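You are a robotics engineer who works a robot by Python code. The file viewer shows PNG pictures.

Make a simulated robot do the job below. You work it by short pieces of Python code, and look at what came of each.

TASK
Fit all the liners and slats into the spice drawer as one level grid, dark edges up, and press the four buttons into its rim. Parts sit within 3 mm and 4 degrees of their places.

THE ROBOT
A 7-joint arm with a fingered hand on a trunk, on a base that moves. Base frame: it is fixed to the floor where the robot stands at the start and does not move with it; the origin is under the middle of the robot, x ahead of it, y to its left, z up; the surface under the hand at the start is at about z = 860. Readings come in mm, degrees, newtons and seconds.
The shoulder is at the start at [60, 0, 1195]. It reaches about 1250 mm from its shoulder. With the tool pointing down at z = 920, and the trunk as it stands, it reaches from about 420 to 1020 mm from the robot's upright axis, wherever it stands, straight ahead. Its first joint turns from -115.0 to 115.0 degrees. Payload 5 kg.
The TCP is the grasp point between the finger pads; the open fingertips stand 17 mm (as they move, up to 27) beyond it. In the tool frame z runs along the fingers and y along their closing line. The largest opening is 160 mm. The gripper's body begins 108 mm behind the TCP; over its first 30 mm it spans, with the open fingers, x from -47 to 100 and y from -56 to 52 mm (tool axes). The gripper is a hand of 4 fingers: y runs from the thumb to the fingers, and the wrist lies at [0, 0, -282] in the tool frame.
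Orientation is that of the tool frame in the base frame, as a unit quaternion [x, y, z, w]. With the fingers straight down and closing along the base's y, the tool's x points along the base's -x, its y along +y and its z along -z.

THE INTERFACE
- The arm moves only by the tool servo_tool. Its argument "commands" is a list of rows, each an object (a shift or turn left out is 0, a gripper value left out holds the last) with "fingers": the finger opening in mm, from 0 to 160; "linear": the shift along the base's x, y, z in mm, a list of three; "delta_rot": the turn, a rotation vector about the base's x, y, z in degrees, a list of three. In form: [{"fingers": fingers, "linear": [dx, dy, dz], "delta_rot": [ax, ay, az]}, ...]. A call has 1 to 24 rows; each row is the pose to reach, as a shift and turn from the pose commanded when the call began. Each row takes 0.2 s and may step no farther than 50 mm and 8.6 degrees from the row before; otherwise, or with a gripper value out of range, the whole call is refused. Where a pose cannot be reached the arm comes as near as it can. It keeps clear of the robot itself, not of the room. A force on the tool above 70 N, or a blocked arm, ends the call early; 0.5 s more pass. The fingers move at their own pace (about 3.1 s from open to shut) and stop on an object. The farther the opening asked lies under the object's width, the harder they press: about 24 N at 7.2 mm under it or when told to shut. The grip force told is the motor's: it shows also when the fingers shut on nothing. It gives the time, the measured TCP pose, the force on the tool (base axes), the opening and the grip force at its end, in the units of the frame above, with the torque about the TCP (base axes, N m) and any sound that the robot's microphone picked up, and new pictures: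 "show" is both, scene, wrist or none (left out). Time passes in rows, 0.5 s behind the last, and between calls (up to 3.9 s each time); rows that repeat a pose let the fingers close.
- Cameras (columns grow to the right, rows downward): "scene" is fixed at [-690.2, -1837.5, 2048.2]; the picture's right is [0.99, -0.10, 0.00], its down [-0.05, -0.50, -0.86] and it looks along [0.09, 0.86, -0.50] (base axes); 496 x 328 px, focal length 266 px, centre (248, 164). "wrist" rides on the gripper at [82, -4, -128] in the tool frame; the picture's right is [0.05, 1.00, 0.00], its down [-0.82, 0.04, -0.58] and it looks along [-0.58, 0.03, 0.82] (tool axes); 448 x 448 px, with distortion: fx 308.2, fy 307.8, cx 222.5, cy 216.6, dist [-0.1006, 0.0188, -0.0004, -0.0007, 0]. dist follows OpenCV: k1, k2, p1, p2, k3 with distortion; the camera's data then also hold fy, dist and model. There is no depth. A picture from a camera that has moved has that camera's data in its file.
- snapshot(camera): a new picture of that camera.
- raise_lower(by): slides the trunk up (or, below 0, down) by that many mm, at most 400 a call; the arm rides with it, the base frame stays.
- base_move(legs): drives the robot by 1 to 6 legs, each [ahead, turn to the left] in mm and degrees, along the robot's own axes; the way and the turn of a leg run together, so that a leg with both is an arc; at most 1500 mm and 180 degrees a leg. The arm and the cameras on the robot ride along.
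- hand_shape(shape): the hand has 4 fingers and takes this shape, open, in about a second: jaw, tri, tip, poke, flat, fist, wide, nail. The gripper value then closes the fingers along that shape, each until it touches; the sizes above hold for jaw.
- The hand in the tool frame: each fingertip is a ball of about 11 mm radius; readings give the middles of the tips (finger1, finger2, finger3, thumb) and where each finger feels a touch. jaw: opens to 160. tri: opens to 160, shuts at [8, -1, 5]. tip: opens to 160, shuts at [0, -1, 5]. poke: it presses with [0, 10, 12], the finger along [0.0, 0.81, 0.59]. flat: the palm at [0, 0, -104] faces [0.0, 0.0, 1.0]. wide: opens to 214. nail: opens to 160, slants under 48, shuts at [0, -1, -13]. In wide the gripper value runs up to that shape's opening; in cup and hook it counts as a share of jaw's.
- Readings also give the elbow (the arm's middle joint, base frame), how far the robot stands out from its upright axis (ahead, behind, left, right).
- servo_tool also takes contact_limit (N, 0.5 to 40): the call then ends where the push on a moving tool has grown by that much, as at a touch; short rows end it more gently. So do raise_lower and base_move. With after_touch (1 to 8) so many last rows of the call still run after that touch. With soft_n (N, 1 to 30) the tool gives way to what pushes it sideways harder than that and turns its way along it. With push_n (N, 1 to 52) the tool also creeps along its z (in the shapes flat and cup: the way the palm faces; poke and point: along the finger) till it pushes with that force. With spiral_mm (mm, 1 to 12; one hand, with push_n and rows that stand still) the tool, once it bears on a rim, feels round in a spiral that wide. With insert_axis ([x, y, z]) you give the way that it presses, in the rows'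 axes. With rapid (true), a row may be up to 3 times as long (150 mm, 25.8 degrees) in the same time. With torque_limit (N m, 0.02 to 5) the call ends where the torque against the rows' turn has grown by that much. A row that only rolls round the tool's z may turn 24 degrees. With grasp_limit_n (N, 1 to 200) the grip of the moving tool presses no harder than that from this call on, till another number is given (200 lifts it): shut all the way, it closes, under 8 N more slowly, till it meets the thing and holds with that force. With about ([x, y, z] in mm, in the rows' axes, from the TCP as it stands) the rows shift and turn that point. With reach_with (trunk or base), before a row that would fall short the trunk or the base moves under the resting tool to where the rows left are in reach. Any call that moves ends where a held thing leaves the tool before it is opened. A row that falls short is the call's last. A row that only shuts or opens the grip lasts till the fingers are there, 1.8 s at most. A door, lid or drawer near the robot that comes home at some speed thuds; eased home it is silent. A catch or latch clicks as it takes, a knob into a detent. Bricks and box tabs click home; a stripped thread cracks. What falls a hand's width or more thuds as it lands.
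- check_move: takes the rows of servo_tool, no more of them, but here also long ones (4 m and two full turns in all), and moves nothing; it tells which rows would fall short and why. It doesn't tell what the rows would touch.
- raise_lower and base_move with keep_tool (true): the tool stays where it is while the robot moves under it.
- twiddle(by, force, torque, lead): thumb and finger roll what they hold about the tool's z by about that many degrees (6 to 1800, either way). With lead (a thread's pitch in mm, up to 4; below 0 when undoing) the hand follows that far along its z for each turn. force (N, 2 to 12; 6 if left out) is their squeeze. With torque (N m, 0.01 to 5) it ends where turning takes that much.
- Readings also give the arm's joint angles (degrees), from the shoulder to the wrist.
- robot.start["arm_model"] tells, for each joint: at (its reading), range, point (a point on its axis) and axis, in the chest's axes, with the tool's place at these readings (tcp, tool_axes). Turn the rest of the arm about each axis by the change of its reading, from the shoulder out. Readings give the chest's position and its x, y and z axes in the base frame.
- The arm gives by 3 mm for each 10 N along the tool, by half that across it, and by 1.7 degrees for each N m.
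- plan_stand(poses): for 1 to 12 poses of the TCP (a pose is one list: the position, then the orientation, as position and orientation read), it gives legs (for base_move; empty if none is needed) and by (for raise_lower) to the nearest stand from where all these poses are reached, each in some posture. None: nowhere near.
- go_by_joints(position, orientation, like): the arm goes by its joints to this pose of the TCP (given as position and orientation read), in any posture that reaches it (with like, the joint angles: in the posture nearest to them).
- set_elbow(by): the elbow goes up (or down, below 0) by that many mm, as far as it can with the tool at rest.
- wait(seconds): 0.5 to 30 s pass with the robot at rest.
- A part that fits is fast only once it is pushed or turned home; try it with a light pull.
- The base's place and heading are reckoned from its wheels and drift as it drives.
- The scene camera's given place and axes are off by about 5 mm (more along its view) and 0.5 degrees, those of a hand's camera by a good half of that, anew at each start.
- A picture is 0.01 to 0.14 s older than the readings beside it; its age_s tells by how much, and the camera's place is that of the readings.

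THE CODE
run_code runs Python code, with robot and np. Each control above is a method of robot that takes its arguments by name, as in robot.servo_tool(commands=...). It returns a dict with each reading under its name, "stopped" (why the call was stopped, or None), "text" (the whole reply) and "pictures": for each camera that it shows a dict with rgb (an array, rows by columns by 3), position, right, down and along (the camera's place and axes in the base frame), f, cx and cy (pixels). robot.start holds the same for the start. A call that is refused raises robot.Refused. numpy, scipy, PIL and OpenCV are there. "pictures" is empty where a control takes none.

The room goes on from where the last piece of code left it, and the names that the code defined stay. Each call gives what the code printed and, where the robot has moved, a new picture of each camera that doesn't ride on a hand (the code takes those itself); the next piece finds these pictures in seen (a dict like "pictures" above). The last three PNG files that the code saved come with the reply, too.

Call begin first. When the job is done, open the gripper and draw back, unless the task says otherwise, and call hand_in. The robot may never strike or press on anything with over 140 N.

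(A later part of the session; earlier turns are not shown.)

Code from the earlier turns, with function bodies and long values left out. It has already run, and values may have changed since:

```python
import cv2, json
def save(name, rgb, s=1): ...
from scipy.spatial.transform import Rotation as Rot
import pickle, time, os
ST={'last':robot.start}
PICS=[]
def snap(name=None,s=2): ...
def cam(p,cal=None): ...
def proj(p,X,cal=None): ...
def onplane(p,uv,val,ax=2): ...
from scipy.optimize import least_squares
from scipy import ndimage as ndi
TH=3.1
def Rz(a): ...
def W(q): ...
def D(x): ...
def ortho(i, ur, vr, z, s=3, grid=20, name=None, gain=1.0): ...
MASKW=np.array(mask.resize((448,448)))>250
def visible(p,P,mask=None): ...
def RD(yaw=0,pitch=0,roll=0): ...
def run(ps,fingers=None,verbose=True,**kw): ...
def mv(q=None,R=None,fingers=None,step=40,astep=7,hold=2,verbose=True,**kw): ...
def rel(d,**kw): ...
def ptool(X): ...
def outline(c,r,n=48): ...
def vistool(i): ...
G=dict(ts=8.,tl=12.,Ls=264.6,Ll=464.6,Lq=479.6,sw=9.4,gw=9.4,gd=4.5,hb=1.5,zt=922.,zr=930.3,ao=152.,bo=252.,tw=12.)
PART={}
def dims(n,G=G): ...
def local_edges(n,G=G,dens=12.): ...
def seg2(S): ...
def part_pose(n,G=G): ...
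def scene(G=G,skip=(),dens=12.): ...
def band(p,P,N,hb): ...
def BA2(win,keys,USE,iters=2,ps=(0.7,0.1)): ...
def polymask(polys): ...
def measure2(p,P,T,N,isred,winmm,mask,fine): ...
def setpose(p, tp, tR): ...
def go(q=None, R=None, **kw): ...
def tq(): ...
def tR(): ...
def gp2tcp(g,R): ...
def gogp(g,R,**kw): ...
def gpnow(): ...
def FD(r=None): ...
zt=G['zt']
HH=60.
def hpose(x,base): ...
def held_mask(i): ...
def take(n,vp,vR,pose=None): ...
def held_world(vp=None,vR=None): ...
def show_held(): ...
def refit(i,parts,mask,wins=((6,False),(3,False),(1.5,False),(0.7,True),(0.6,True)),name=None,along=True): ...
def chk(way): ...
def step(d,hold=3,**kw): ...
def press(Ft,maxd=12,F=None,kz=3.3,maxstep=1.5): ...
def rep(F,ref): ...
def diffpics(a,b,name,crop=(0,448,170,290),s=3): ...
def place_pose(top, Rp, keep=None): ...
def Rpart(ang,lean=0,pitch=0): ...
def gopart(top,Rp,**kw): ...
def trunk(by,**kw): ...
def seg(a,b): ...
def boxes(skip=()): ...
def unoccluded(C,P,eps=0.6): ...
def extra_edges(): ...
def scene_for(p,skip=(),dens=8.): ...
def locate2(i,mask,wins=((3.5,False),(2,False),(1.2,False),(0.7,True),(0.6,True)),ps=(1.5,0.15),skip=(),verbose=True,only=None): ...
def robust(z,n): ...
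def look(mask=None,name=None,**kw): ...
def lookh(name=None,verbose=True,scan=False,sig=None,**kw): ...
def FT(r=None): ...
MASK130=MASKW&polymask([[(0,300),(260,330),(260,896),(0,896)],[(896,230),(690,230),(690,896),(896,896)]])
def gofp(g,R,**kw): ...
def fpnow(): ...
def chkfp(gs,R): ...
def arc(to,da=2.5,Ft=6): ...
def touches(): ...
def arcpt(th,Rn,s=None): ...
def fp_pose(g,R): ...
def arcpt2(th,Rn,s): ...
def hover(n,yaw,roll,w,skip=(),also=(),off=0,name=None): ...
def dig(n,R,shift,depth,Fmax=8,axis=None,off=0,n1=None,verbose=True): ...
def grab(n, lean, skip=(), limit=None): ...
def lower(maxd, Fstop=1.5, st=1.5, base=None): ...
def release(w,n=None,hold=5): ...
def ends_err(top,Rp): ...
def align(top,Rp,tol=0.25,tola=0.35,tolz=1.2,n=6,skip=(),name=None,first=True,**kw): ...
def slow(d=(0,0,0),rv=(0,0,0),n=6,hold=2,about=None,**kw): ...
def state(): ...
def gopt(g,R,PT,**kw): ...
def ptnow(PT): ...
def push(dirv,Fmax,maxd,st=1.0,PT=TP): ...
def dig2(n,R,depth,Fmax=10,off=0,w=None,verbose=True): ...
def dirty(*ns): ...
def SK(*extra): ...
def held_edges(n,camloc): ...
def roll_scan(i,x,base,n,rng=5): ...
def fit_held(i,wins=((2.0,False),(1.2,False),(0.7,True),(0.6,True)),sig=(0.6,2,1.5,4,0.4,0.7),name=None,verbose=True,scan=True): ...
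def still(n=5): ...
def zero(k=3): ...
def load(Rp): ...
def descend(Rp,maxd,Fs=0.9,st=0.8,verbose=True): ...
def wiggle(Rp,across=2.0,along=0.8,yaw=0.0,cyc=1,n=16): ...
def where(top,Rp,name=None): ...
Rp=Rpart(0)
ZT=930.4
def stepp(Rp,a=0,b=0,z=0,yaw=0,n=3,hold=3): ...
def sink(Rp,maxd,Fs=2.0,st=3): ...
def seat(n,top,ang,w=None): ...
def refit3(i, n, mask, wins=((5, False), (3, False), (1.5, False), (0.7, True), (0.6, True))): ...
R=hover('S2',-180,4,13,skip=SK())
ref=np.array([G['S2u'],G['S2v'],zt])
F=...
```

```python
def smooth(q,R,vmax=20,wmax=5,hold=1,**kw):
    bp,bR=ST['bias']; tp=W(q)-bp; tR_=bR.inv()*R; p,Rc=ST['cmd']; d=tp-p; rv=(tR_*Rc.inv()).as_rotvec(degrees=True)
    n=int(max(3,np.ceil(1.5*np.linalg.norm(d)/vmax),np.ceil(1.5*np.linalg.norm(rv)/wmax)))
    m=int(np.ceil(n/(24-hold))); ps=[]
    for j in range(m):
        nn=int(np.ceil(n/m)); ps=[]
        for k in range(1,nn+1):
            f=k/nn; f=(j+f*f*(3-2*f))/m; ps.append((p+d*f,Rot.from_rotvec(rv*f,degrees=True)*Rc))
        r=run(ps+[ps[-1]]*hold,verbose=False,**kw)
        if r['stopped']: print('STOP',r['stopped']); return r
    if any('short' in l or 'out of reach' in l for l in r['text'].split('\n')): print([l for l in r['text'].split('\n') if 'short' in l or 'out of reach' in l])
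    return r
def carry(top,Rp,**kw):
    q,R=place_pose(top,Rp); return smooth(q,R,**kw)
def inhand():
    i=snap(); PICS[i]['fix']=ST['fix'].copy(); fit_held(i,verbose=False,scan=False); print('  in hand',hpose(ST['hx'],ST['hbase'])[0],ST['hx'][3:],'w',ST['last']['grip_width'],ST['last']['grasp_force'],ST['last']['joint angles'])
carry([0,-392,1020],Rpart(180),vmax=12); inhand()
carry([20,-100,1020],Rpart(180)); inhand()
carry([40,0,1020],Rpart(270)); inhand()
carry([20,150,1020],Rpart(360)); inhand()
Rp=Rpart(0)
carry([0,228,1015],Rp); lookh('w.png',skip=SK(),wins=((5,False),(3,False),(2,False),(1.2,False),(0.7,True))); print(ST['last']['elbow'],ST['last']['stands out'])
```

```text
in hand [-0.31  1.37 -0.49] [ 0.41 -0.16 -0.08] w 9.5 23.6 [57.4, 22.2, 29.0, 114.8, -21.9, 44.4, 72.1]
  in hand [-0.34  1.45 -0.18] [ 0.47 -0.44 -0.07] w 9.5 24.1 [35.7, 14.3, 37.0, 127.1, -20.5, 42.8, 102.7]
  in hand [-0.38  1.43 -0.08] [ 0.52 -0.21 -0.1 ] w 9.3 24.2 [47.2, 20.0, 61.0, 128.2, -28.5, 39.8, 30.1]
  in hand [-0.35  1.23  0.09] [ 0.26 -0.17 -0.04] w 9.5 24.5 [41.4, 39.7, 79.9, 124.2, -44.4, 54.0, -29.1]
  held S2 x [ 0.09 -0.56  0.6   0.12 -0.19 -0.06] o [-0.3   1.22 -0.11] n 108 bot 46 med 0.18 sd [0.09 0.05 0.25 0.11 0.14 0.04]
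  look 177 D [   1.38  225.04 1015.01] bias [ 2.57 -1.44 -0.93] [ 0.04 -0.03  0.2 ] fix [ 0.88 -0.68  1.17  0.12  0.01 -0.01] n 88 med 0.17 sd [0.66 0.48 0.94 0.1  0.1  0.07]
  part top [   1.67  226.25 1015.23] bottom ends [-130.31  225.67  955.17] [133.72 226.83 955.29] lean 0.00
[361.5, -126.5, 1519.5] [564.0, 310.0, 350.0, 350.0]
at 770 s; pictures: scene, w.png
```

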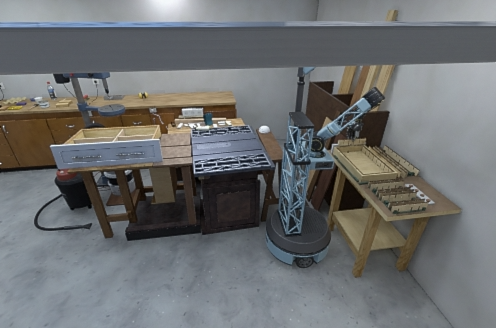

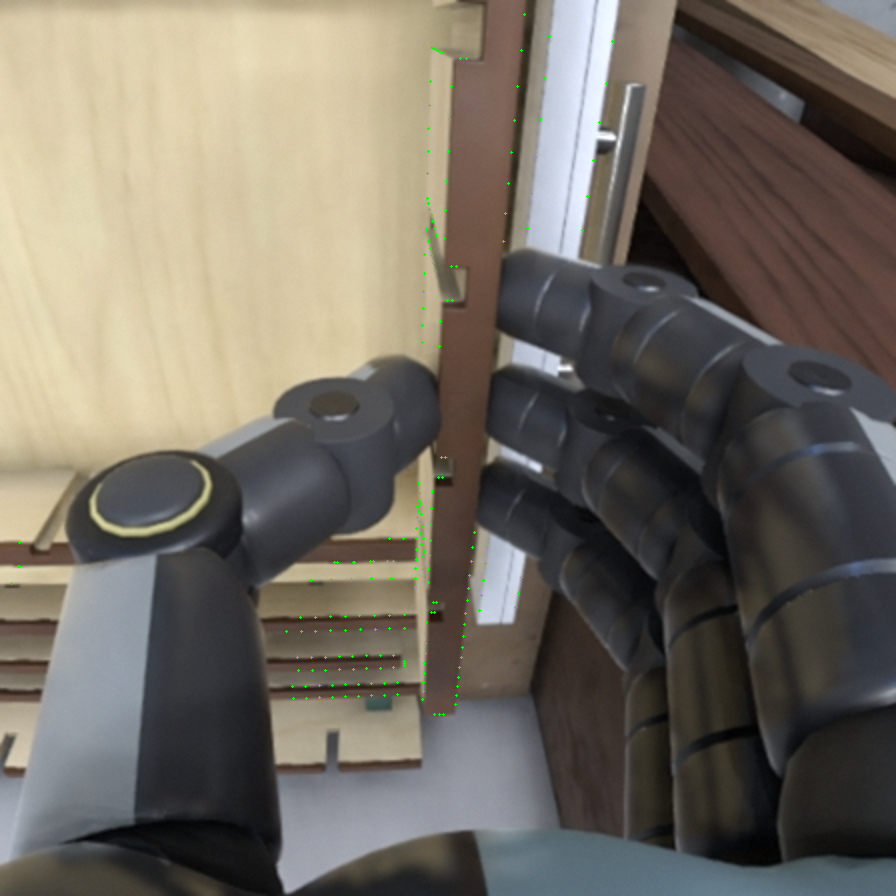

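```python
def insert(xy,Rp,tries=8,name='w.png',n_align=6,first=3.5):
    t0=np.array([xy[0],xy[1],ZT+HH]); L=dims(ST['held'])[0]
    align(t0+[0,0,first],Rp,tol=0.6,tola=0.6,tolz=2,n=n_align,skip=SK())
    zero(2); e=ends_err(t0,Rp); need=e[:,2].mean()+3.0
    for k in range(tries):
        tot,blocked=descend(Rp,max(need,0.1))
        e=where(t0,Rp,name); F,T=load(Rp)
        if e[:,2].max()<-2.0 and not blocked and abs(T[1])<0.06: print('  IN'); return True
        if abs(e[0,2]-e[1,2])>2.0:      # one end is in: slide toward it
            s=-1 if e[0,2]<e[1,2] else 1; hi=1 if s<0 else 0
            da=np.clip(s*0.4-e[:,0].mean(),-1.5,1.5); db=np.clip(-e[hi,1],-1.5,1.5)
            stepp(Rp,da,db/2,yaw=np.degrees(db/L)*(1 if hi==1 else -1))
        else:
            stepp(Rp,np.clip(-e[:,0].mean(),-1,1),np.clip(-e[:,1].mean(),-1,1),yaw=np.clip(-np.degrees((e[1,1]-e[0,1])/L),-.4,.4))
        wiggle(Rp,min(1.5+0.4*k,3.0),min(0.7+0.2*k,1.4),yaw=min(0.15*k,0.5)*264/L)
        e=where(t0,Rp,name); need=max(e[:,2].mean()+3.5,0)
        F,T=load(Rp)
        if e[:,2].max()<-2.0 and F[2]<0.8 and abs(T[1])<0.06: print('  IN'); return True
    return False
ok=insert([0,233.8],Rp)
```

```text
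align 0 along -0.81 across [-0.05 -0.61] z [ 0.82 -0.41] lean -0.02 hx [ 0.03 -0.57  0.67  0.26  0.13 -0.08]
  align 1 along -1.50 across [-0.1  -0.65] z [1.54 0.01] lean 0.01 hx [ 0.   -0.57  0.69  0.25  0.18 -0.08]
  align 2 along 1.08 across [0.88 0.07] z [-1.26 -0.48] lean -0.08 hx [ 0.02 -0.57  0.65  0.25  0.19 -0.09]
  align 3 along 0.33 across [-1.52  0.15] z [0.12 0.67] lean -0.02 hx [-0.02 -0.55  0.64  0.25  0.16 -0.05]
  align 4 along 0.78 across [1.15 0.33] z [-1.02 -0.21] lean -0.07 hx [ 0.02 -0.57  0.68  0.26  0.17 -0.08]
  align 5 along -1.10 across [-1.07  0.57] z [ 1.15 -0.6 ] lean 0.02 hx [-0.02 -0.57  0.71  0.25  0.17 -0.07]
  zero [ 0.12  0.04 -1.16] [0.01 0.01 0.01]
  down 6.8 free F [-0.1  -0.73 -0.19] T [-0.03 -0.04 -0.06]
  at along -1.23 across [-0.65 -0.06] z [-0.81 -3.51] lean -0.31 hx [-0.07 -0.47  0.71  0.52  0.37  0.12]
  wiggle 1.5 0.7 0.0 F [-0.17 -0.2   0.09] T [-0.   -0.   -0.03]
  at along -0.26 across [-0.64 -0.51] z [ 0.04 -2.94] lean -0.33 hx [-0.   -0.43  0.47  0.65  0.4  -0.22]
  down 2.0 free F [-0.06 -0.59 -0.32] T [-0.02 -0.    0.02]
  at along -1.44 across [-0.72 -0.55] z [-1.52 -4.42] lean -0.65 hx [ 0.04 -0.38  0.31  0.96  0.38 -0.24]
  wiggle 1.9 0.8999999999999999 0.14998060655817577 F [-0.29 -0.55 -0.09] T [-0.02 -0.03 -0.01]
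  at along 1.21 across [-0.59 -0.37] z [-2.85 -5.64] lean -0.84 hx [ 0.02 -0.36  0.4   1.22  0.41 -0.32]
  IN
at 800 s; pictures: scene, w.png
```

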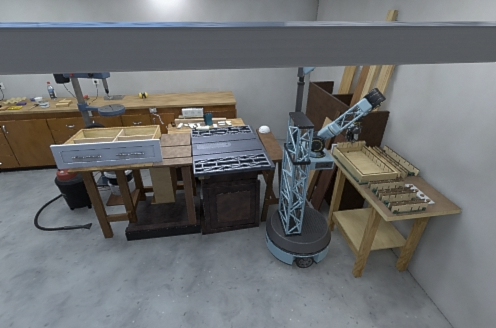

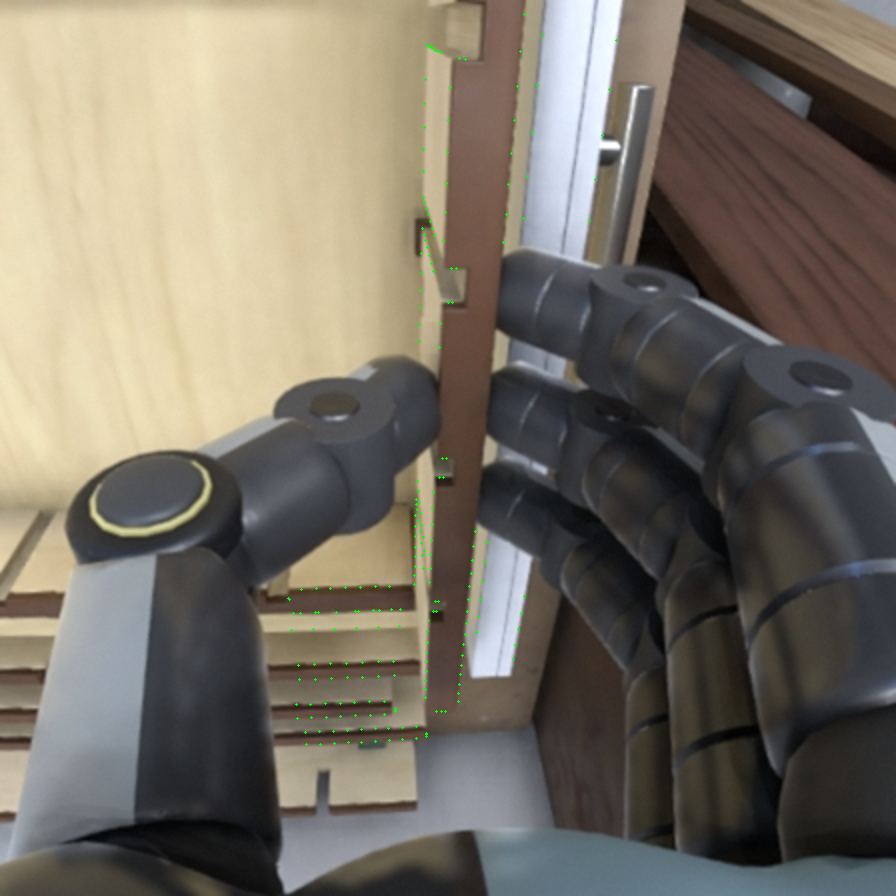

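```python
stepp(Rp,0,-0.4)
tot,bl=sink(Rp,16,st=2); e=where([0,233.8,ZT+HH],Rp,'w2.png')
if not bl or tot>12:
    seat('S2',[0,233.6,ZT],0)
    rel([0,0,25],step=8,hold=0,verbose=False)
    go([0,170,1040],RD(0,20,0),fingers=130,hold=10)
    look(mask=MASK130,skip=SK('S2'),wins=((5,False),(3,False),(2,False),(1.2,False),(0.7,True)),name='w.png')
    refit3(ST['pic'],'S2',MASK130)
    ortho(ST['pic'],(-160,160),(190,275),930.4,3.5,10,name='w3.png')
```

```text
sink blocked at 12 [-3.78 -0.05  2.08] [-0.01 -0.05  0.03] [[5.9, 5.3], [5.9, 5.1], [6.1, 4.6], [-5.5, 3.7]]
  at along 0.46 across [-1.36 -0.78] z [-14.   -14.65] lean -0.71 hx [ 0.16 -0.36  0.5   1.04  0.01 -0.41]
at 807 s; pictures: scene, w2.png
```

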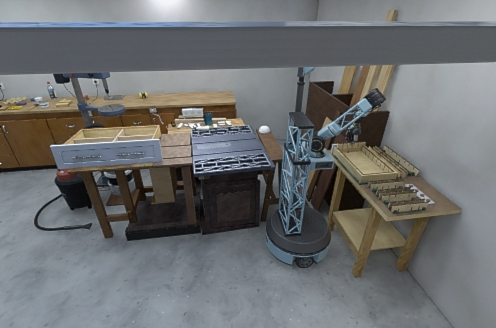

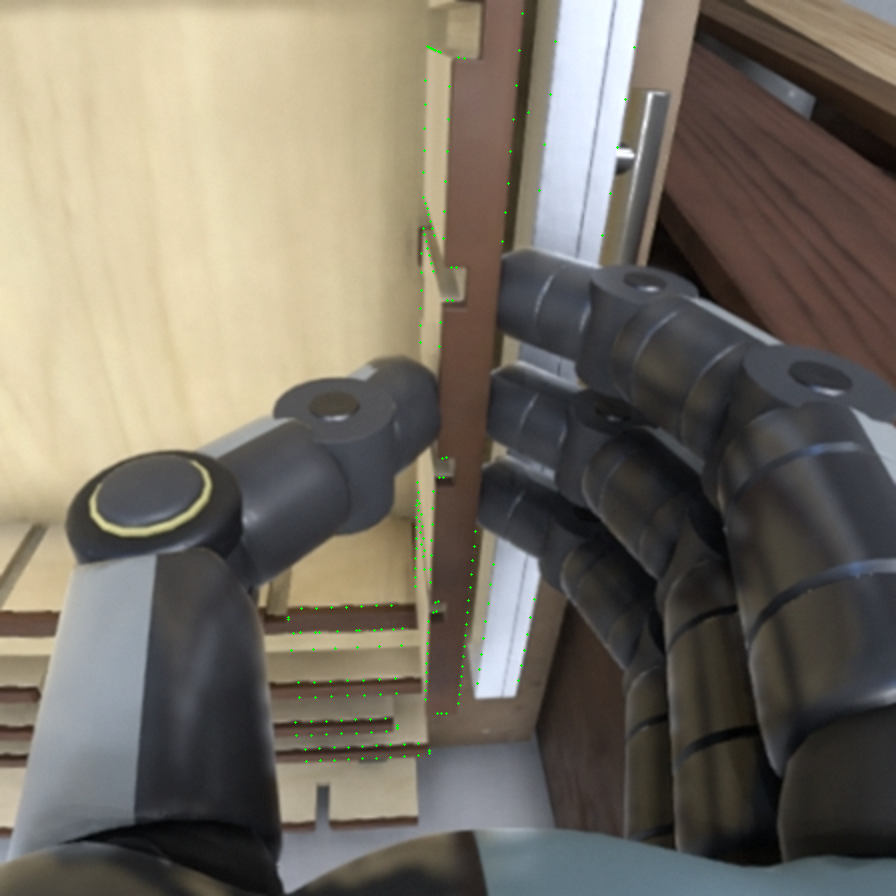

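```python
def relieve(Rp,F=None,tol=1.0):
    for k in range(4):
        if F is None or k: F,T=load(Rp)
        if abs(F[0])<tol and abs(F[1])<tol: break
        F,T=stepp(Rp,np.clip(F[0]/4,-1,1)*(abs(F[0])>tol*.7),np.clip(F[1]/2.5,-1,1)*(abs(F[1])>tol*.7),n=2,hold=3)
    return load(Rp)
def sink(Rp,maxd,Fs=2.0,st=2.5):
    tot=0
    while tot<maxd-1e-6:
        s=min(st,maxd-tot); step([0,0,-s],hold=2,step=1.3); tot+=s; F,T=load(Rp)
        if abs(F[0])>1.2 or abs(F[1])>1.2: F,T=relieve(Rp)
        if F[2]>Fs or abs(T[1])>0.16: print('  sink blocked at',tot,F,T,touches()); return tot,True
    print('  sank',tot,F,T,touches()); return tot,False
print(relieve(Rp)); tot,bl=sink(Rp,6,st=2)
seat('S2',[0,233.6,ZT],0)
rel([0,0,25],step=8,hold=0,verbose=False)
go([0,170,1040],RD(0,20,0),fingers=130,hold=10)
look(mask=MASK130,skip=SK('S2'),wins=((5,False),(3,False),(2,False),(1.2,False),(0.7,True)),name='w.png')
refit3(ST['pic'],'S2',MASK130)
ortho(ST['pic'],(-160,160),(190,275),930.4,3.5,10,name='w3.png')
```

```text
(array([-0.43, -0.14,  0.33]), array([0.01, 0.  , 0.02]))
  sank 6 [-0.36 -0.23  0.39] [-0.04 -0.01  0.04] [[5.9, 5.0], [5.1, 4.3], [5.6, 4.7], [-6.0, 4.0]]
released 16.0 [-0.08 -0.61  0.35] [None, [16.0, 16.4], None, None]
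t818 D [   0.07  173.18 1038.2 ] err [0.33 0.94 0.03] [-0.12  0.01 -0.13] F [ 0.03 -0.32  0.21] T [0.03 0.04 0.02] w 129.3 g 0.0 
  look 189 D [   2.33  172.63 1038.04] bias [ 2.59  0.39 -0.13] [-0.06  0.1  -0.05] fix [ 2.93 -1.91  0.3   0.19  0.1   0.09] n 273 med 0.20 sd [0.31 0.4  0.17 0.08 0.05 0.03]
  seat S2 along -0.41 across -0.19 yaw 0.34 dz 1.81 pitch 1.19 n 132 sd [0.2  0.23 0.16 0.85 0.59]
at 818 s; pictures: scene, w.png, w3.png
```

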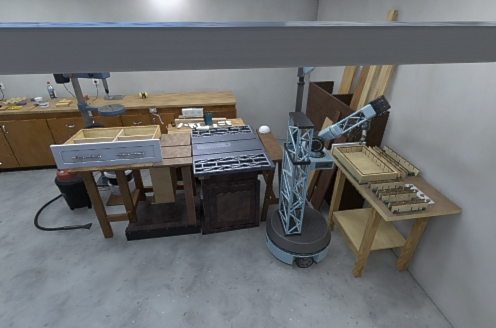

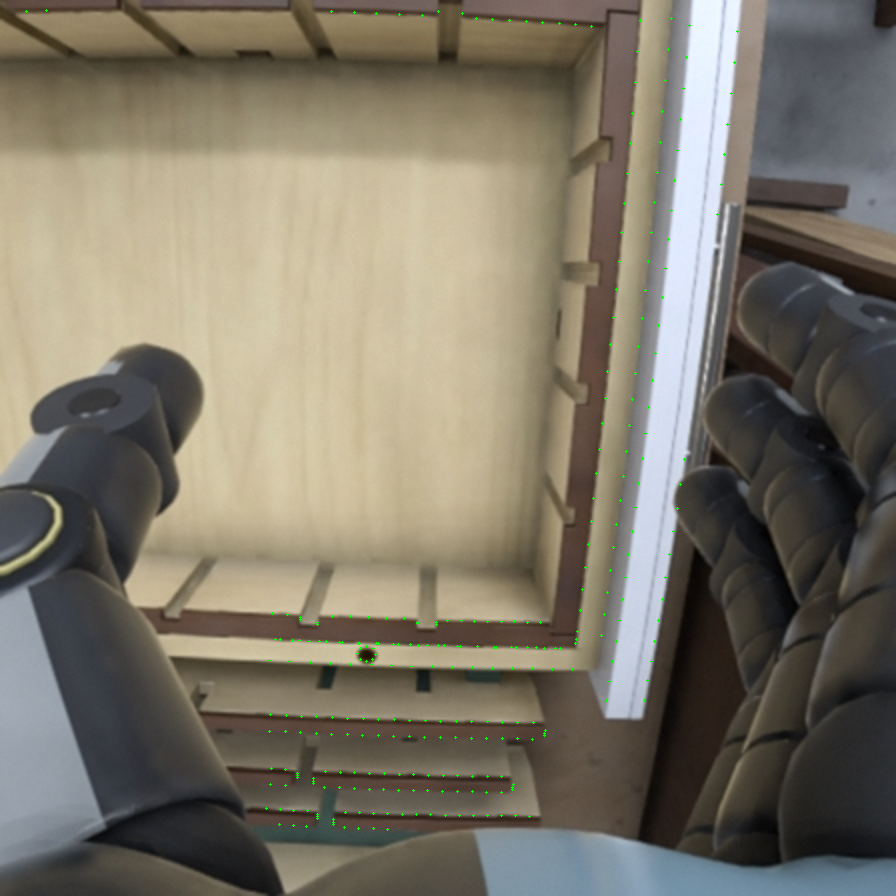

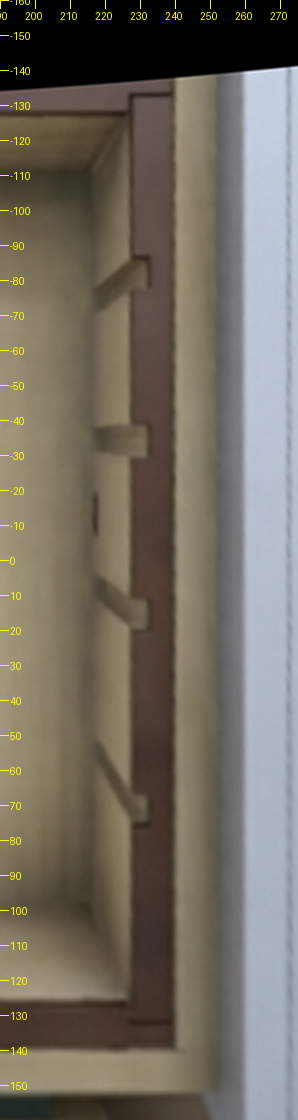

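```python
PART['S2']['pose']=(np.array([-0.3,233.5,ZT]),Rz(0))
def best_off(n):
    L,t,sl=dims(n); best=[]
    for off in np.arange(-14,14.1,0.5):
        d=min([abs(off+x-s)-4.7 for s in sl for x in(-30,0,30)]+[7]); best.append((d-0.05*abs(off),off,d))
    return max(best)[1:]
for n in PART:
    if not PART[n]['liner']: print(n,best_off(n))
smooth([0,-100,1060],RD(0,0,4),vmax=45); mv(fingers=9,hold=12,verbose=False)
smooth([0,-490,1030],RD(0,0,4),vmax=45)
R=hover('S5',0,5,9,skip=SK(),also=('S3','S7'),name='w.png')
```

```text
S0 (np.float64(8.0), 7)
S1 (np.float64(0.0), 7)
S3 (np.float64(8.0), 7)
S4 (np.float64(8.0), 7)
S5 (np.float64(6.0), np.float64(5.162685400403137))
S7 (np.float64(8.0), 7)
S8 (np.float64(8.0), 7)
L0 (np.float64(0.0), 7)
L2 (np.float64(0.0), 7)
L3 (np.float64(0.0), 7)
L5 (np.float64(0.0), 7)
  look 190 D [  -1.45 -503.12  997.75] bias [ 1.19 -1.64 -1.12] [ 0.18 -0.01 -0.03] fix [ 0.02 -1.28 -0.44  0.14  0.13  0.03] n 53 med 0.19 sd [0.48 0.42 0.19 0.1  0.11 0.08]
  look 191 D [  -1.73 -500.7   949.64] bias [-0.49 -1.25 -0.22] [ 0.05  0.11 -0.03] fix [-0.32 -1.33 -0.33  0.21  0.1   0.04] n 44 med 0.11 sd [0.29 0.41 0.19 0.12 0.09 0.06]
  refit S5 [  -0.1  -496.1   923.81] ang 0.01 n 70 med 0.14
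  refit S3 [   0.02 -432.1   923.81] ang 0.04 n 25 med 0.17
  refit S7 [   0.09 -576.5   923.81] ang -0.05 n 37 med 0.10
[90.7, 63.6, 75.8, 100.6, -60.5, 72.8, -91.8] [96.4, -450.9, 1350.8] [593.0, 310.0, 350.0, 558.0]
at 831 s; pictures: scene, w.png
```

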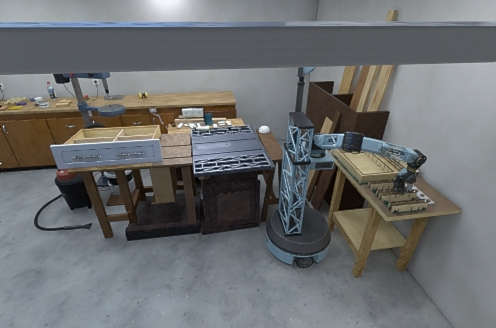

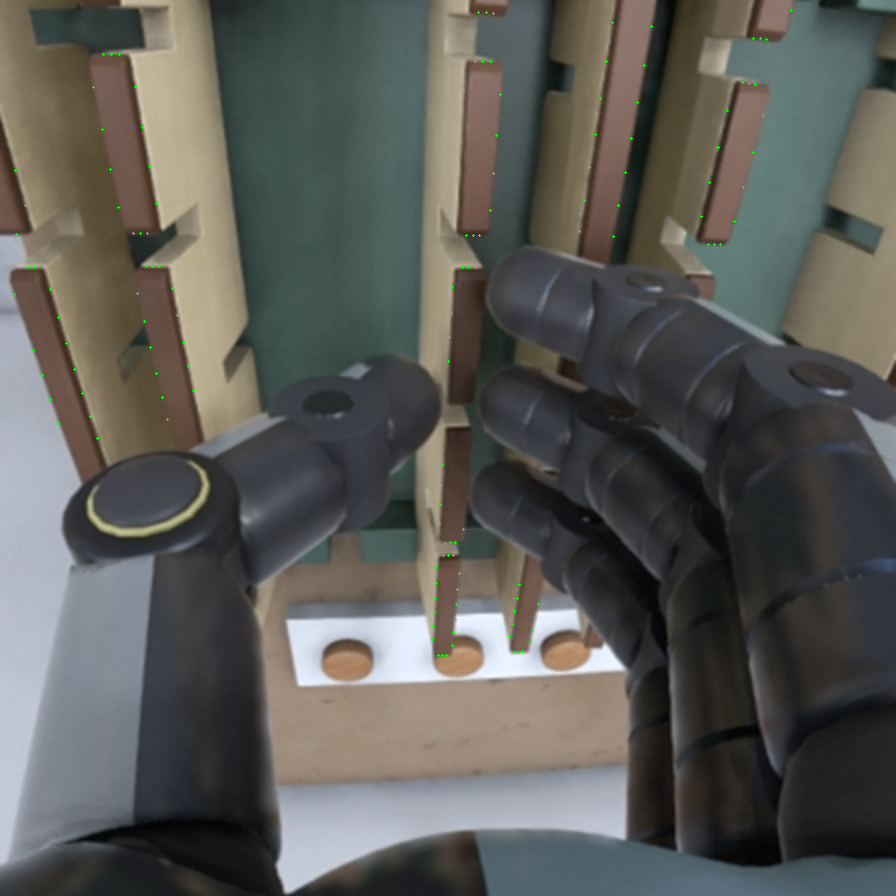

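```python
ST['dirty']-={'S3','S7'}
def pick(n,R,shift,lean,depth=7.5,dirt=()):
    F=dig(n,R,shift,depth,off=best_off(n)[0],verbose=False)
    dirty(*dirt); grab(n,lean,skip=SK()); up=ST['up']
    for k in range(4): F=step(up*6,step=3,hold=1)
    print(F,touches()); lookh('w2.png',scan=True,skip=SK())
pick('S5',R,[0,-501.3-G['S5v'],0],1,dirt=('S4',))
Rp=Rpart(0)
carry([0,-501,1005],Rp,vmax=14); carry([0,G['V3'],1005],Rp); lookh('w.png',skip=SK(),wins=((5,False),(3,False),(2,False),(1.2,False),(0.7,True))); print(ST['last']['joint angles'])
```

```text
[-0.  -5.2 -7.5] [ 0.19 -0.26  5.39] 10.1 [(37.5, -0.1), (38.3, -0.2), None, None]
closed 5.1 23.9 [[4.2, 5.1], [4.2, 4.6], [3.3, 5.4], [-4.5, 3.6]] [-0.06  0.06  5.42]
  look 192 D [   7.31 -503.32  923.11] bias [ 0.92 -2.34  1.64] [ 0.19  0.39 -0.12] fix [ 0.08 -1.3   0.21  0.12  0.26 -0.12] n 47 med 0.22 sd [0.24 0.31 0.16 0.1  0.1  0.06]
in hand [ 7.43  1.7  -0.51] up [-0.   -0.02  1.  ]
[-0.21 -0.19 -0.4 ] [[4.5, 6.9], [4.7, 4.5], [3.3, 5.0], [-3.9, 4.2]]
  held S5 x [-0.09 -0.49 -0.48  0.16 -0.01  0.14] o [ 7.34  1.2  -0.99] n 94 bot 27 med 0.17 sd [0.11 0.05 0.27 0.08 0.19 0.03]
  look 193 D [   6.71 -503.61  943.99] bias [ 0.33 -2.21 -1.47] [-0.18  0.23 -0.12] fix [-0.4  -0.73 -1.05  0.09  0.2  -0.01] n 56 med 0.12 sd [0.33 0.36 0.15 0.11 0.12 0.05]
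  part top [  -0.62 -502.48  945.1 ] bottom ends [-132.46 -501.71  884.71] [ 131.57 -502.29  885.49] lean 0.46
  held S5 x [-0.14 -0.32 -0.54  0.54  0.06  0.11] o [ 7.28  1.38 -1.05] n 93 bot 25 med 0.13 sd [0.09 0.05 0.24 0.08 0.19 0.04]
  look 194 D [   7.95   -8.31 1004.84] bias [ 0.94 -1.37 -0.52] [ 0.21 -0.   -0.04] fix [ 0.68 -1.01  0.42  0.06  0.12  0.11] n 146 med 0.21 sd [0.49 0.79 0.83 0.08 0.09 0.1 ]
  part top [   0.66   -7.03 1006.  ] bottom ends [-131.19   -7.28  945.64] [132.84  -6.76 946.37] lean 0.01
[63.1, 44.8, 85.7, 129.6, -50.4, 56.8, -40.0]
at 871 s; pictures: scene, w2.png, w.png
```

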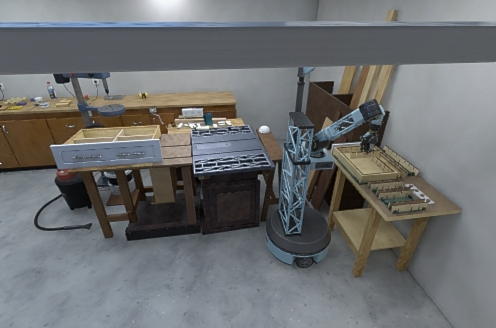

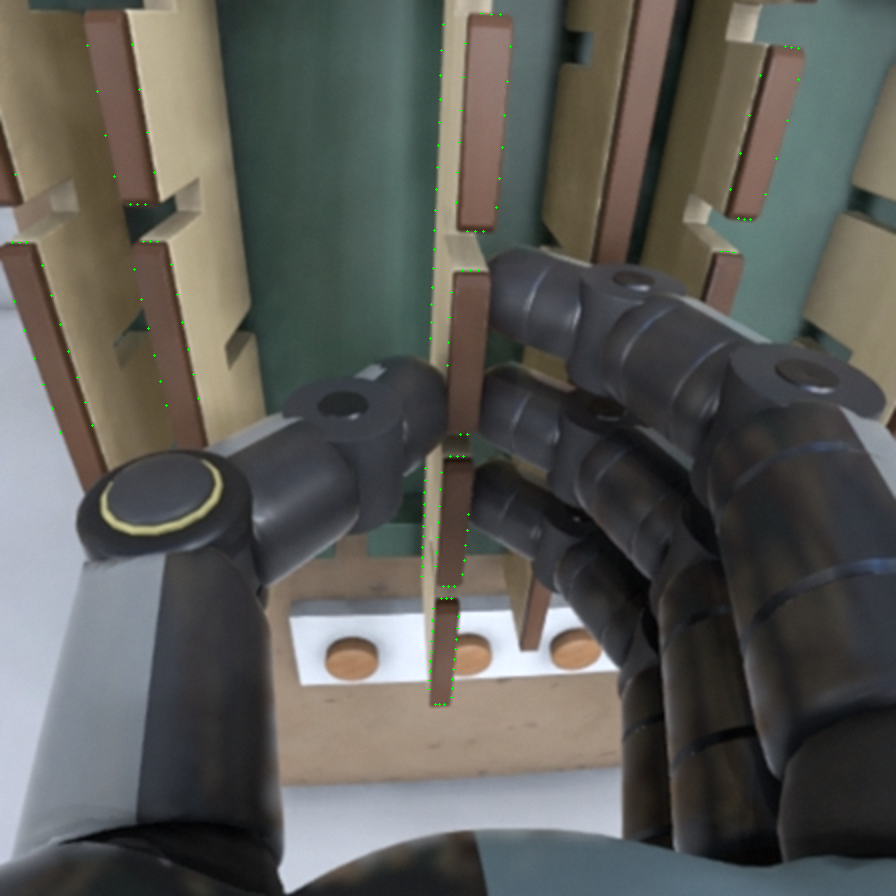

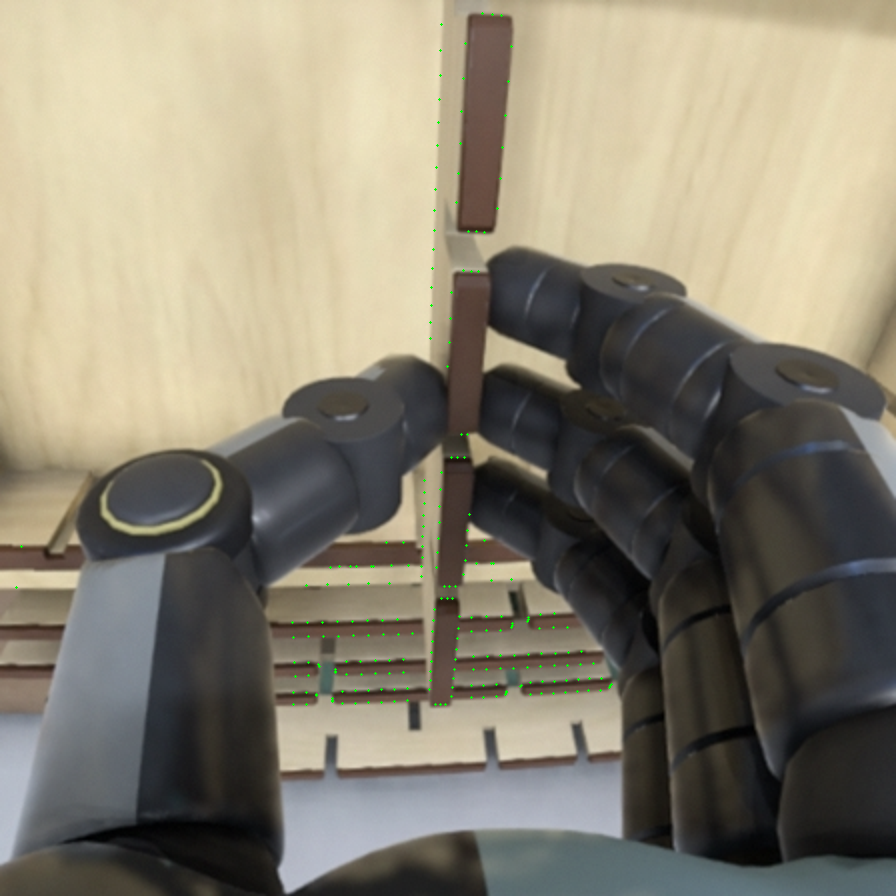

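```python
FS=0.6; FU=np.arange(-139,139,FS); FV=np.arange(-239,239,FS); GV,GU=np.meshgrid(FV,FU)
def floor_view(p,mask,zf,occl=True,parts=True):
    P=W(np.stack([GU,GV,np.full_like(GU,zf)],-1)); C,Rm=cam(p); qq=(P-C)@Rm; uv=proj(p,P)
    ok=(qq[...,2]>0)&(np.hypot(qq[...,0],qq[...,1])<1.2*qq[...,2])&(uv>2).all(-1)&(uv<445).all(-1)
    ij=np.clip(np.round(uv),0,447).astype(int); ok&=mask[ij[...,1],ij[...,0]]
    # occlusion: draw each box's shadow from the camera onto the floor
    occ=np.zeros(GU.shape,np.uint8); Cd=D(C); B=boxes() if parts else boxes()[:5]
    B=B+[(np.array([u,v,875.]),np.eye(3),np.array([8,8,4.5])) for u,v in[(134,-38),(-134,79),(44,-234),(-9,234)]]
    for c,R_,hs in B:
        Q=c+(np.array([[a,b,d] for a in(-1,1) for b in(-1,1) for d in(-1,1)])*(hs+[2.5,2.5,0.5]))@R_.T; Q[:,2]=np.maximum(Q[:,2],zf)
        if np.abs(c[0])>170 or np.abs(c[1])>275: continue
        g=Cd+(Q-Cd)*((zf-Cd[2])/(Q[:,2]-Cd[2]))[:,None]
        cv2.fillConvexPoly(occ,cv2.convexHull(np.c_[(g[:,1]-FV[0])/FS,(g[:,0]-FU[0])/FS].astype(np.float32)).astype(np.int32),1)
    ok&=occ==0
    lum=np.log(p['rgb'].astype(np.float32)@np.array([.25,.4,.35],np.float32)+5)
    I=cv2.remap(lum,uv[...,0].astype(np.float32),uv[...,1].astype(np.float32),cv2.INTER_LINEAR); w=ok.astype(np.float32)
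    gs=lambda a,s:cv2.GaussianBlur(a,(0,0),s/FS)
    Hp=gs(I*w,0.8)/(gs(w,0.8)+1e-6)-gs(I*w,2.5)/(gs(w,2.5)+1e-6)
    ok&=gs(w,2.5)>0.93
    res=np.linalg.norm(P-C,axis=-1)/308
    return np.where(ok,Hp,0).astype(np.float32),ok,res
def block_shifts(Hp,ok,MO,OK,bs=40,rng=5):
    out=[]
    for a in range(0,len(FU)-bs,bs*3//4):
        for b in range(0,len(FV)-bs,bs*3//4):
            if a<rng or b<rng or a+bs+rng>len(FU) or b+bs+rng>len(FV): continue
            m=ok[a:a+bs,b:b+bs]&OK[a:a+bs,b:b+bs]
            if m.mean()<0.5: continue
            t=Hp[a:a+bs,b:b+bs]*m; big=MO[a-rng:a+bs+rng,b-rng:b+bs+rng]
            num=cv2.matchTemplate(big,t.astype(np.float32),cv2.TM_CCORR); den=np.sqrt(np.maximum(cv2.matchTemplate(big*big,m.astype(np.float32),cv2.TM_CCORR),1e-12)*(t*t).sum()); c=num/den
            yy,xx=np.mgrid[-rng:rng+1,-rng:rng+1]; k=np.unravel_index(np.argmax(c-0.002*(yy**2+xx**2)),c.shape)
            if c[k]<0.55 or min(k)==0 or max(k)==2*rng: continue
            i,j=k; g=np.array([c[i+1,j]-c[i-1,j],c[i,j+1]-c[i,j-1]])/2; hxy=(c[i+1,j+1]+c[i-1,j-1]-c[i+1,j-1]-c[i-1,j+1])/4
            Hm=-np.array([[c[i+1,j]+c[i-1,j]-2*c[k],hxy],[hxy,c[i,j+1]+c[i,j-1]-2*c[k]]]); ev,V_=np.linalg.eigh(Hm)
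            if ev[1]<0.02: continue
            ev=np.clip(ev,1e-3,None); d=V_@np.clip((V_.T@g)/ev,-1,1); s=(np.array([i-rng,j-rng])+d)*FS
            ii,jj=np.nonzero(m); ctr=np.array([FU[a]+ii.mean()*FS,FV[b]+jj.mean()*FS])
            sg=np.sqrt(0.2**2+FS**2*(1-c[k]**2)/ev/(25*m.mean()))*np.where(ev<0.25*ev[1],3,1)
            out.append((ctr,s,(V_/sg).T,c[k]))
    return out
SRC=[(5,MASKW,False),(6,MASKW,False),(19,MASKW,False),(20,MASKW,False),(16,MASKW,False),(15,MASKW,False),(4,MASKW,False),(9,MASKW,False),(10,MASKW,False)]
# floor height from two opposite views
for zf in (868,870,872,874):
    A_,a_,_=floor_view(PICS[5],MASKW,zf,parts=False); B_,b_,_=floor_view(PICS[6],MASKW,zf,parts=False); C_,c_,_=floor_view(PICS[4],MASKW,zf,parts=False)
    print(zf,[np.round(np.median([o[1][1] for o in block_shifts(X,x,C_,c_)]),2) for X,x in((A_,a_),(B_,b_))])
```

```text
868 [np.float64(-1.14), np.float64(1.02)]
870 [np.float64(-0.17), np.float64(0.21)]
872 [np.float64(0.82), np.float64(-0.59)]
874 [np.float64(1.8), np.float64(-1.36)]
at 871 s; pictures: none, as the robot has not moved
```

```python
ZF=870.4; acc=np.zeros(GU.shape); ws=np.zeros(GU.shape)
for i,m,_ in SRC:
    Hp,ok,res=floor_view(PICS[i],m,ZF,parts=False); w=ok/res**3; acc+=Hp*w; ws+=w
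MO=(acc/np.maximum(ws,1e-9)).astype(np.float32); MOK=ws>0
save('w2.png',np.repeat(np.clip(128+MO*6000,0,255)[...,None],3,2),1.3)
def groove_edges(C):
    P=[];N=[]; Cd=D(C)
    for n,P_ in PART.items():
        if P_['where']!='drawer': continue
        o,Rm=part_pose(n); L,t,sl=dims(n); cl=(Cd-o)@Rm; sg=np.sign(cl[1])
        if abs(cl[1])<t/2+25 or (P_['liner'] and sg!=P_['side']): continue
        for s in sl:
            for e in(-1,1):
                for z in (np.arange(-54,-5,6.) if P_['liner'] else np.arange(-26,-5,5.)):
                    P.append(o+Rm@[s+e*4.55,sg*t/2,z]); N.append(Rm@[-e,0,0])
    if not P: return np.zeros((0,3)),np.zeros((0,3)),np.zeros((0,3))
    return W(np.array(P)),np.tile([0,0,1.],(len(P),1)),np.array(N)@Rz(TH).T
def scene_for(p,skip=(),dens=8.):
    P,T,N,tags,hs=scene(skip=skip,dens=dens); k=tags!='D'; P,T,N,tags=P[k],T[k],N[k],tags[k]
    P=band(p,P,N,G['hb'])
    P2,T2=extra_edges(); P3,T3,N3=groove_edges(cam(p)[0])
    P=np.r_[P,P2,P3]; T=np.r_[T,T2,T3]; N=np.r_[N,np.zeros_like(P2),N3]; tags=np.r_[tags,['D']*(len(P2)+len(P3))]
    ok=unoccluded(cam(p)[0],P)
    return P[ok],T[ok],N[ok],tags[ok]
def locate2(i,mask,wins=((3.5,False),(2,False),(1.2,False),(0.7,True),(0.6,True)),ps=(1.5,0.15),skip=(),verbose=True,only=None,floor=True):
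    p=PICS[i]; c,Rc=p['cmd']; p['fix']=ST['fix'].copy(); x0=p['fix'].copy()
    P,T,N,tags=scene_for(p,skip); isred=tags!='D'; FO=[]
    if only is not None: k=np.isin(tags,only); P,T,N,isred=P[k],T[k],N[k],isred[k]
    Cd=D(cam(p)[0]); floor=floor and abs(Cd[0])<170 and abs(Cd[1])<300
    for it,(win,fine) in enumerate(wins):
        if floor and it in(1,len(wins)-2):
            Hp,ok,_=floor_view(p,ndi.binary_erosion(mask,iterations=2,border_value=1),ZF); FO=block_shifts(Hp,ok,MO,MOK,rng=6 if it==1 else 3)
            if FO:
                fuv=proj(p,W(np.array([[o[0][0],o[0][1],ZF] for o in FO]))); ftg=np.array([o[0]+o[1] for o in FO]); fW=np.array([o[2] for o in FO])
        idx,uv,n,w=measure2(p,P,T,N,isred,win,mask,fine)
        def rs(x):
            p['fix']=x
            r2=np.einsum('nij,nj->ni',fW,D(onplane(p,fuv,ZF))[:,:2]-ftg).ravel()*1.5 if FO else np.zeros(0)
            return np.concatenate([((proj(p,P[idx])-uv)*n).sum(1)*w/0.6,r2,(x-x0)/np.array([ps[0]]*3+[ps[1]]*3)])
        s=least_squares(rs,p['fix'].copy(),loss=lambda z:robust(z,len(idx)+2*len(FO)),f_scale=1.5); p['fix']=s.x
    sd=np.sqrt(np.diag(np.linalg.inv(s.jac.T@s.jac)))
    vp,vR=vistool(i); ST['bias']=(vp-c,vR*Rc.inv()); ST['vis']=(vp,vR); ST['pic']=i; ST['fix']=0.5*(ST['fix']+p['fix'])
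    if verbose: print('  look',i,'D',D(vp),'bias',(vp-c)@Rz(TH),ST['bias'][1].as_rotvec(degrees=True)@Rz(TH),'fix',p['fix'],'n',len(idx),'floor',len(FO),'med %.2f'%(np.median(np.abs(s.fun[:len(idx)]))*.6),'fl %.2f'%(np.median(np.abs(s.fun[len(idx):-6])) if FO else 0),'sd',sd)
    return P[visible(p,P,mask)[0]]
t0=time.time(); lookh('w.png',skip=SK()); print(time.time()-t0); lookh(skip=SK())
```

```text
held S5 x [-0.14 -0.32 -0.55  0.54  0.07  0.12] o [ 7.28  1.38 -1.06] n 93 bot 25 med 0.14 sd [0.09 0.05 0.24 0.08 0.19 0.04]
  look 195 D [   7.99   -8.21 1004.15] bias [ 0.98 -1.27 -1.2 ] [ 0.08 -0.14 -0.14] fix [ 0.37 -0.5  -0.43 -0.07 -0.03  0.01] n 139 floor 121 med 0.23 fl 0.29 sd [0.16 0.13 0.07 0.02 0.03 0.02]
  part top [   0.7    -6.92 1005.31] bottom ends [-131.02   -7.07  944.66] [133.02  -7.03 945.96] lean -0.12
2.9363298416137695
  held S5 x [-0.15 -0.31 -0.55  0.54  0.07  0.12] o [ 7.28  1.38 -1.06] n 93 bot 25 med 0.15 sd [0.09 0.05 0.25 0.08 0.19 0.04]
  look 196 D [   7.88   -8.2  1004.16] bias [ 0.88 -1.27 -1.19] [ 0.08 -0.16 -0.13] fix [ 0.23 -0.54 -0.44 -0.06 -0.05  0.02] n 142 floor 121 med 0.23 fl 0.31 sd [0.16 0.14 0.07 0.03 0.03 0.02]
  part top [   0.6    -6.91 1005.32] bottom ends [-131.1    -7.09  944.63] [132.93  -6.98 946.01] lean -0.12
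at 871 s; pictures: w2.png, w.png
```

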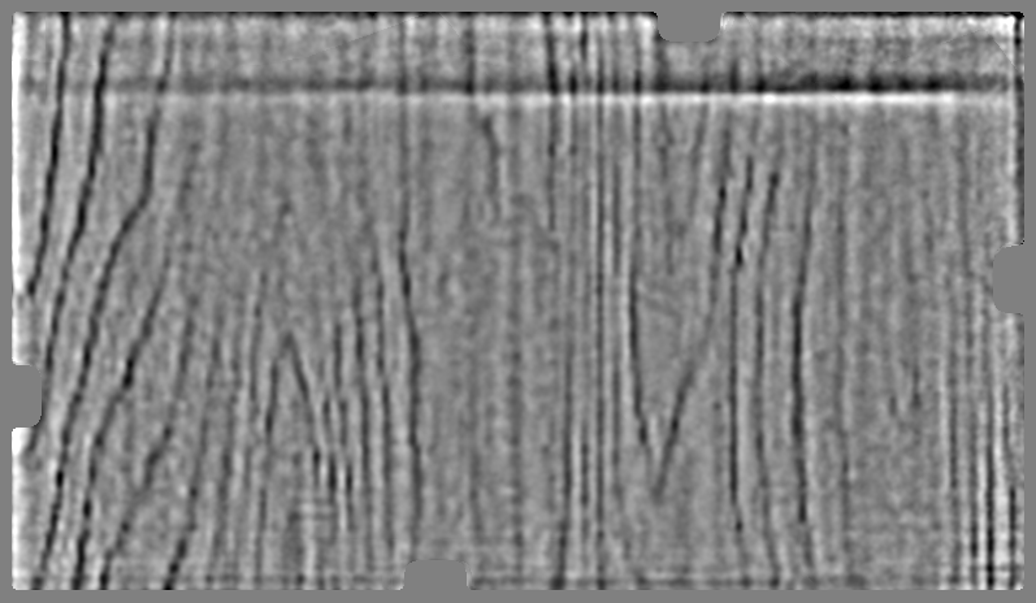

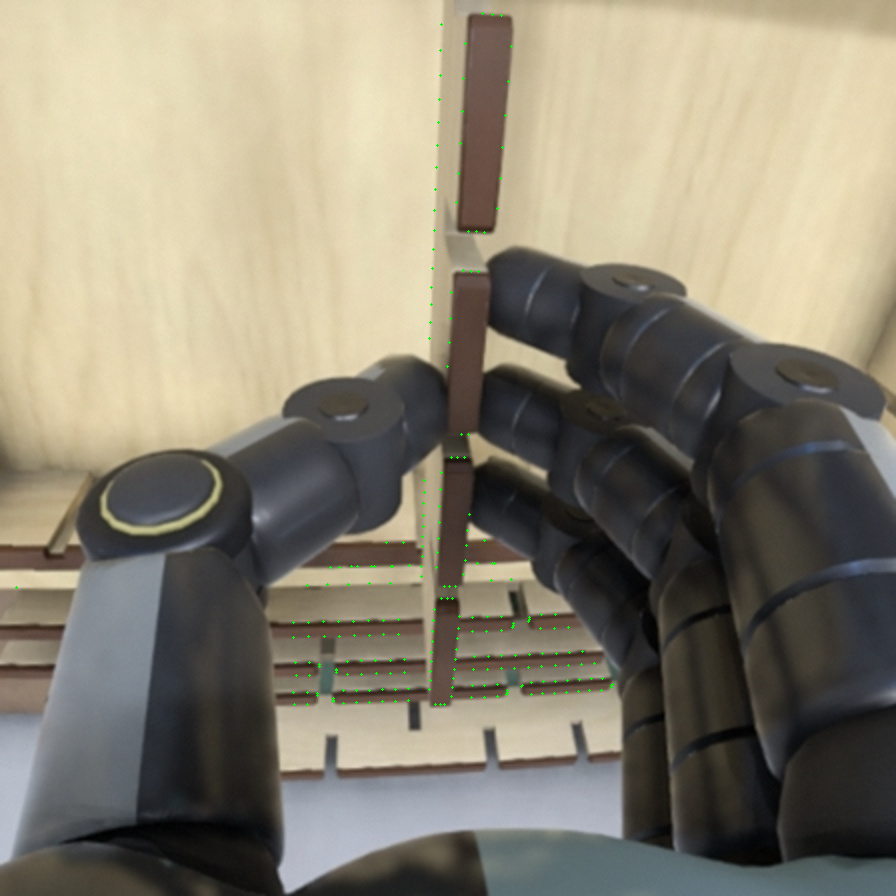

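```python
import inspect
ok=insert([0,G['V3']+0.2],Rp); print(ok)
```

```text
align 0 along 1.00 across [-0.5   1.59] z [0.09 1.02] lean 0.02 hx [-0.2  -0.43 -0.6   0.45  0.21 -0.31]
  align 1 along -0.71 across [0.32 0.24] z [ 0.98 -1.2 ] lean 0.17 hx [-0.2  -0.42 -0.62  0.43  0.39 -0.34]
  align 2 along -0.15 across [-0.39 -0.43] z [-0.08 -0.86] lean -0.48 hx [-0.19 -0.43 -0.69  0.43  0.52 -0.35]
  zero [ 0.05  0.04 -0.59] [ 0.03 -0.02  0.03]
  down 6.0 free F [-0.67 -0.01 -0.13] T [-0.02  0.   -0.01]
  at along 0.44 across [-0.11 -0.99] z [-1.69 -2.19] lean -0.57 hx [-0.21 -0.37 -0.62  0.57  0.46 -0.16]
  wiggle 1.5 0.7 0.0 F [-0.06  0.01 -0.17] T [-0.04  0.04 -0.01]
  at along 0.12 across [ 0.78 -1.61] z [-3.19 -1.13] lean -0.61 hx [-0.09 -0.31 -0.66  0.6  -0.15  0.62]
  down 1.3 free F [-0.17 -0.28 -0.01] T [-0.02 -0.01 -0.04]
  at along 0.39 across [ 0.52 -1.64] z [-4.17 -1.55] lean -0.68 hx [-0.11 -0.3  -0.6   0.67 -0.29  0.59]
  wiggle 1.9 0.8999999999999999 0.14998060655817577 F [ 0.12 -0.06 -0.44] T [-0.02  0.    0.01]
  at along -1.71 across [ 0.32 -1.42] z [-4.84 -3.08] lean -0.70 hx [-0.13 -0.36 -0.5   0.72 -0.08  0.51]
  IN
True
at 896 s; pictures: scene, w.png
```

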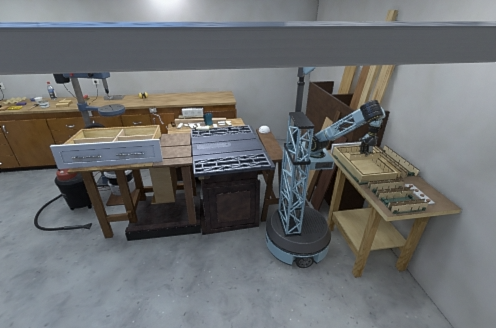

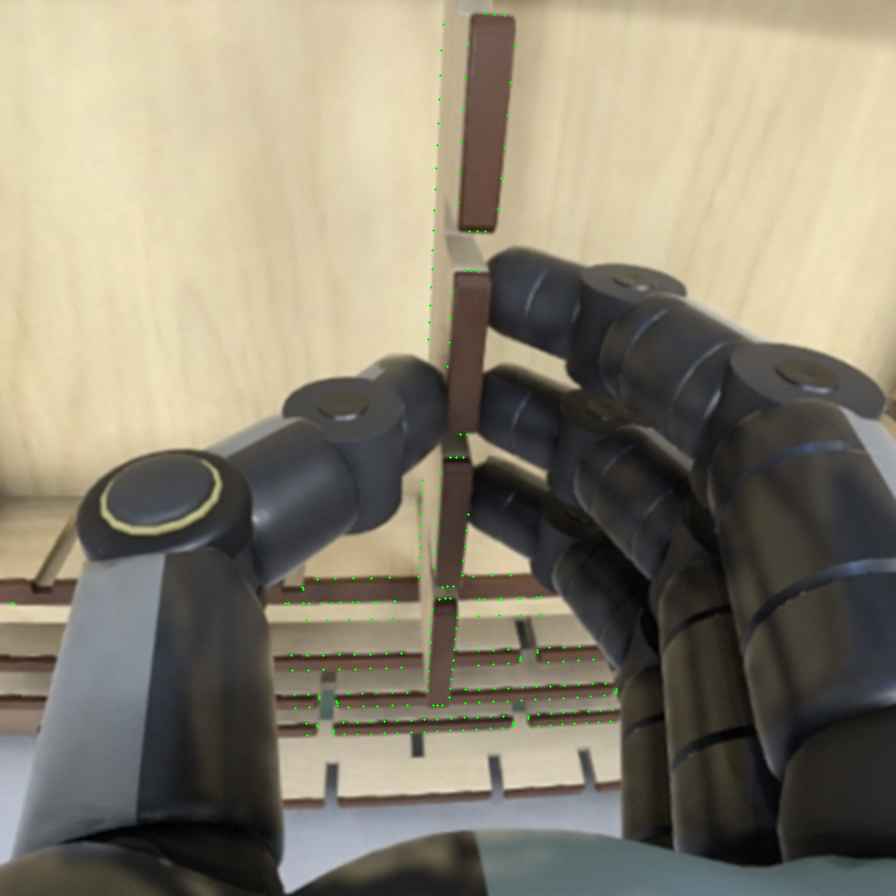

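```python
t0=np.array([0,G['V3']+0.2,ZT+HH])
tot,b=sink(Rp,15); e=where(t0,Rp,'w.png')
if not b:
    tot,b=sink(Rp,38); e=where(t0,Rp,'w.png')
```

```text
sank 15.0 [ 0.58 -0.1  -0.01] [-0.05  0.01 -0.02] [[4.4, 5.0], [4.4, 5.8], [2.8, 4.7], [-3.7, 4.3]]
  at along -1.33 across [ 0.1  -0.45] z [-19.44 -18.25] lean -0.71 hx [-0.16 -0.41 -0.55  0.73  0.07  0.25]
  sank 38.0 [-0.29  0.51 -0.18] [ 0.02  0.03 -0.04] [[3.1, 5.0], [3.7, 5.6], [3.1, 4.9], [-4.3, 3.5]]
  at along -1.15 across [-0.48 -0.13] z [-55.9  -56.68] lean 0.26 hx [-0.19 -0.48 -0.6  -0.18  0.51  0.12]
at 915 s; pictures: scene, w.png
```

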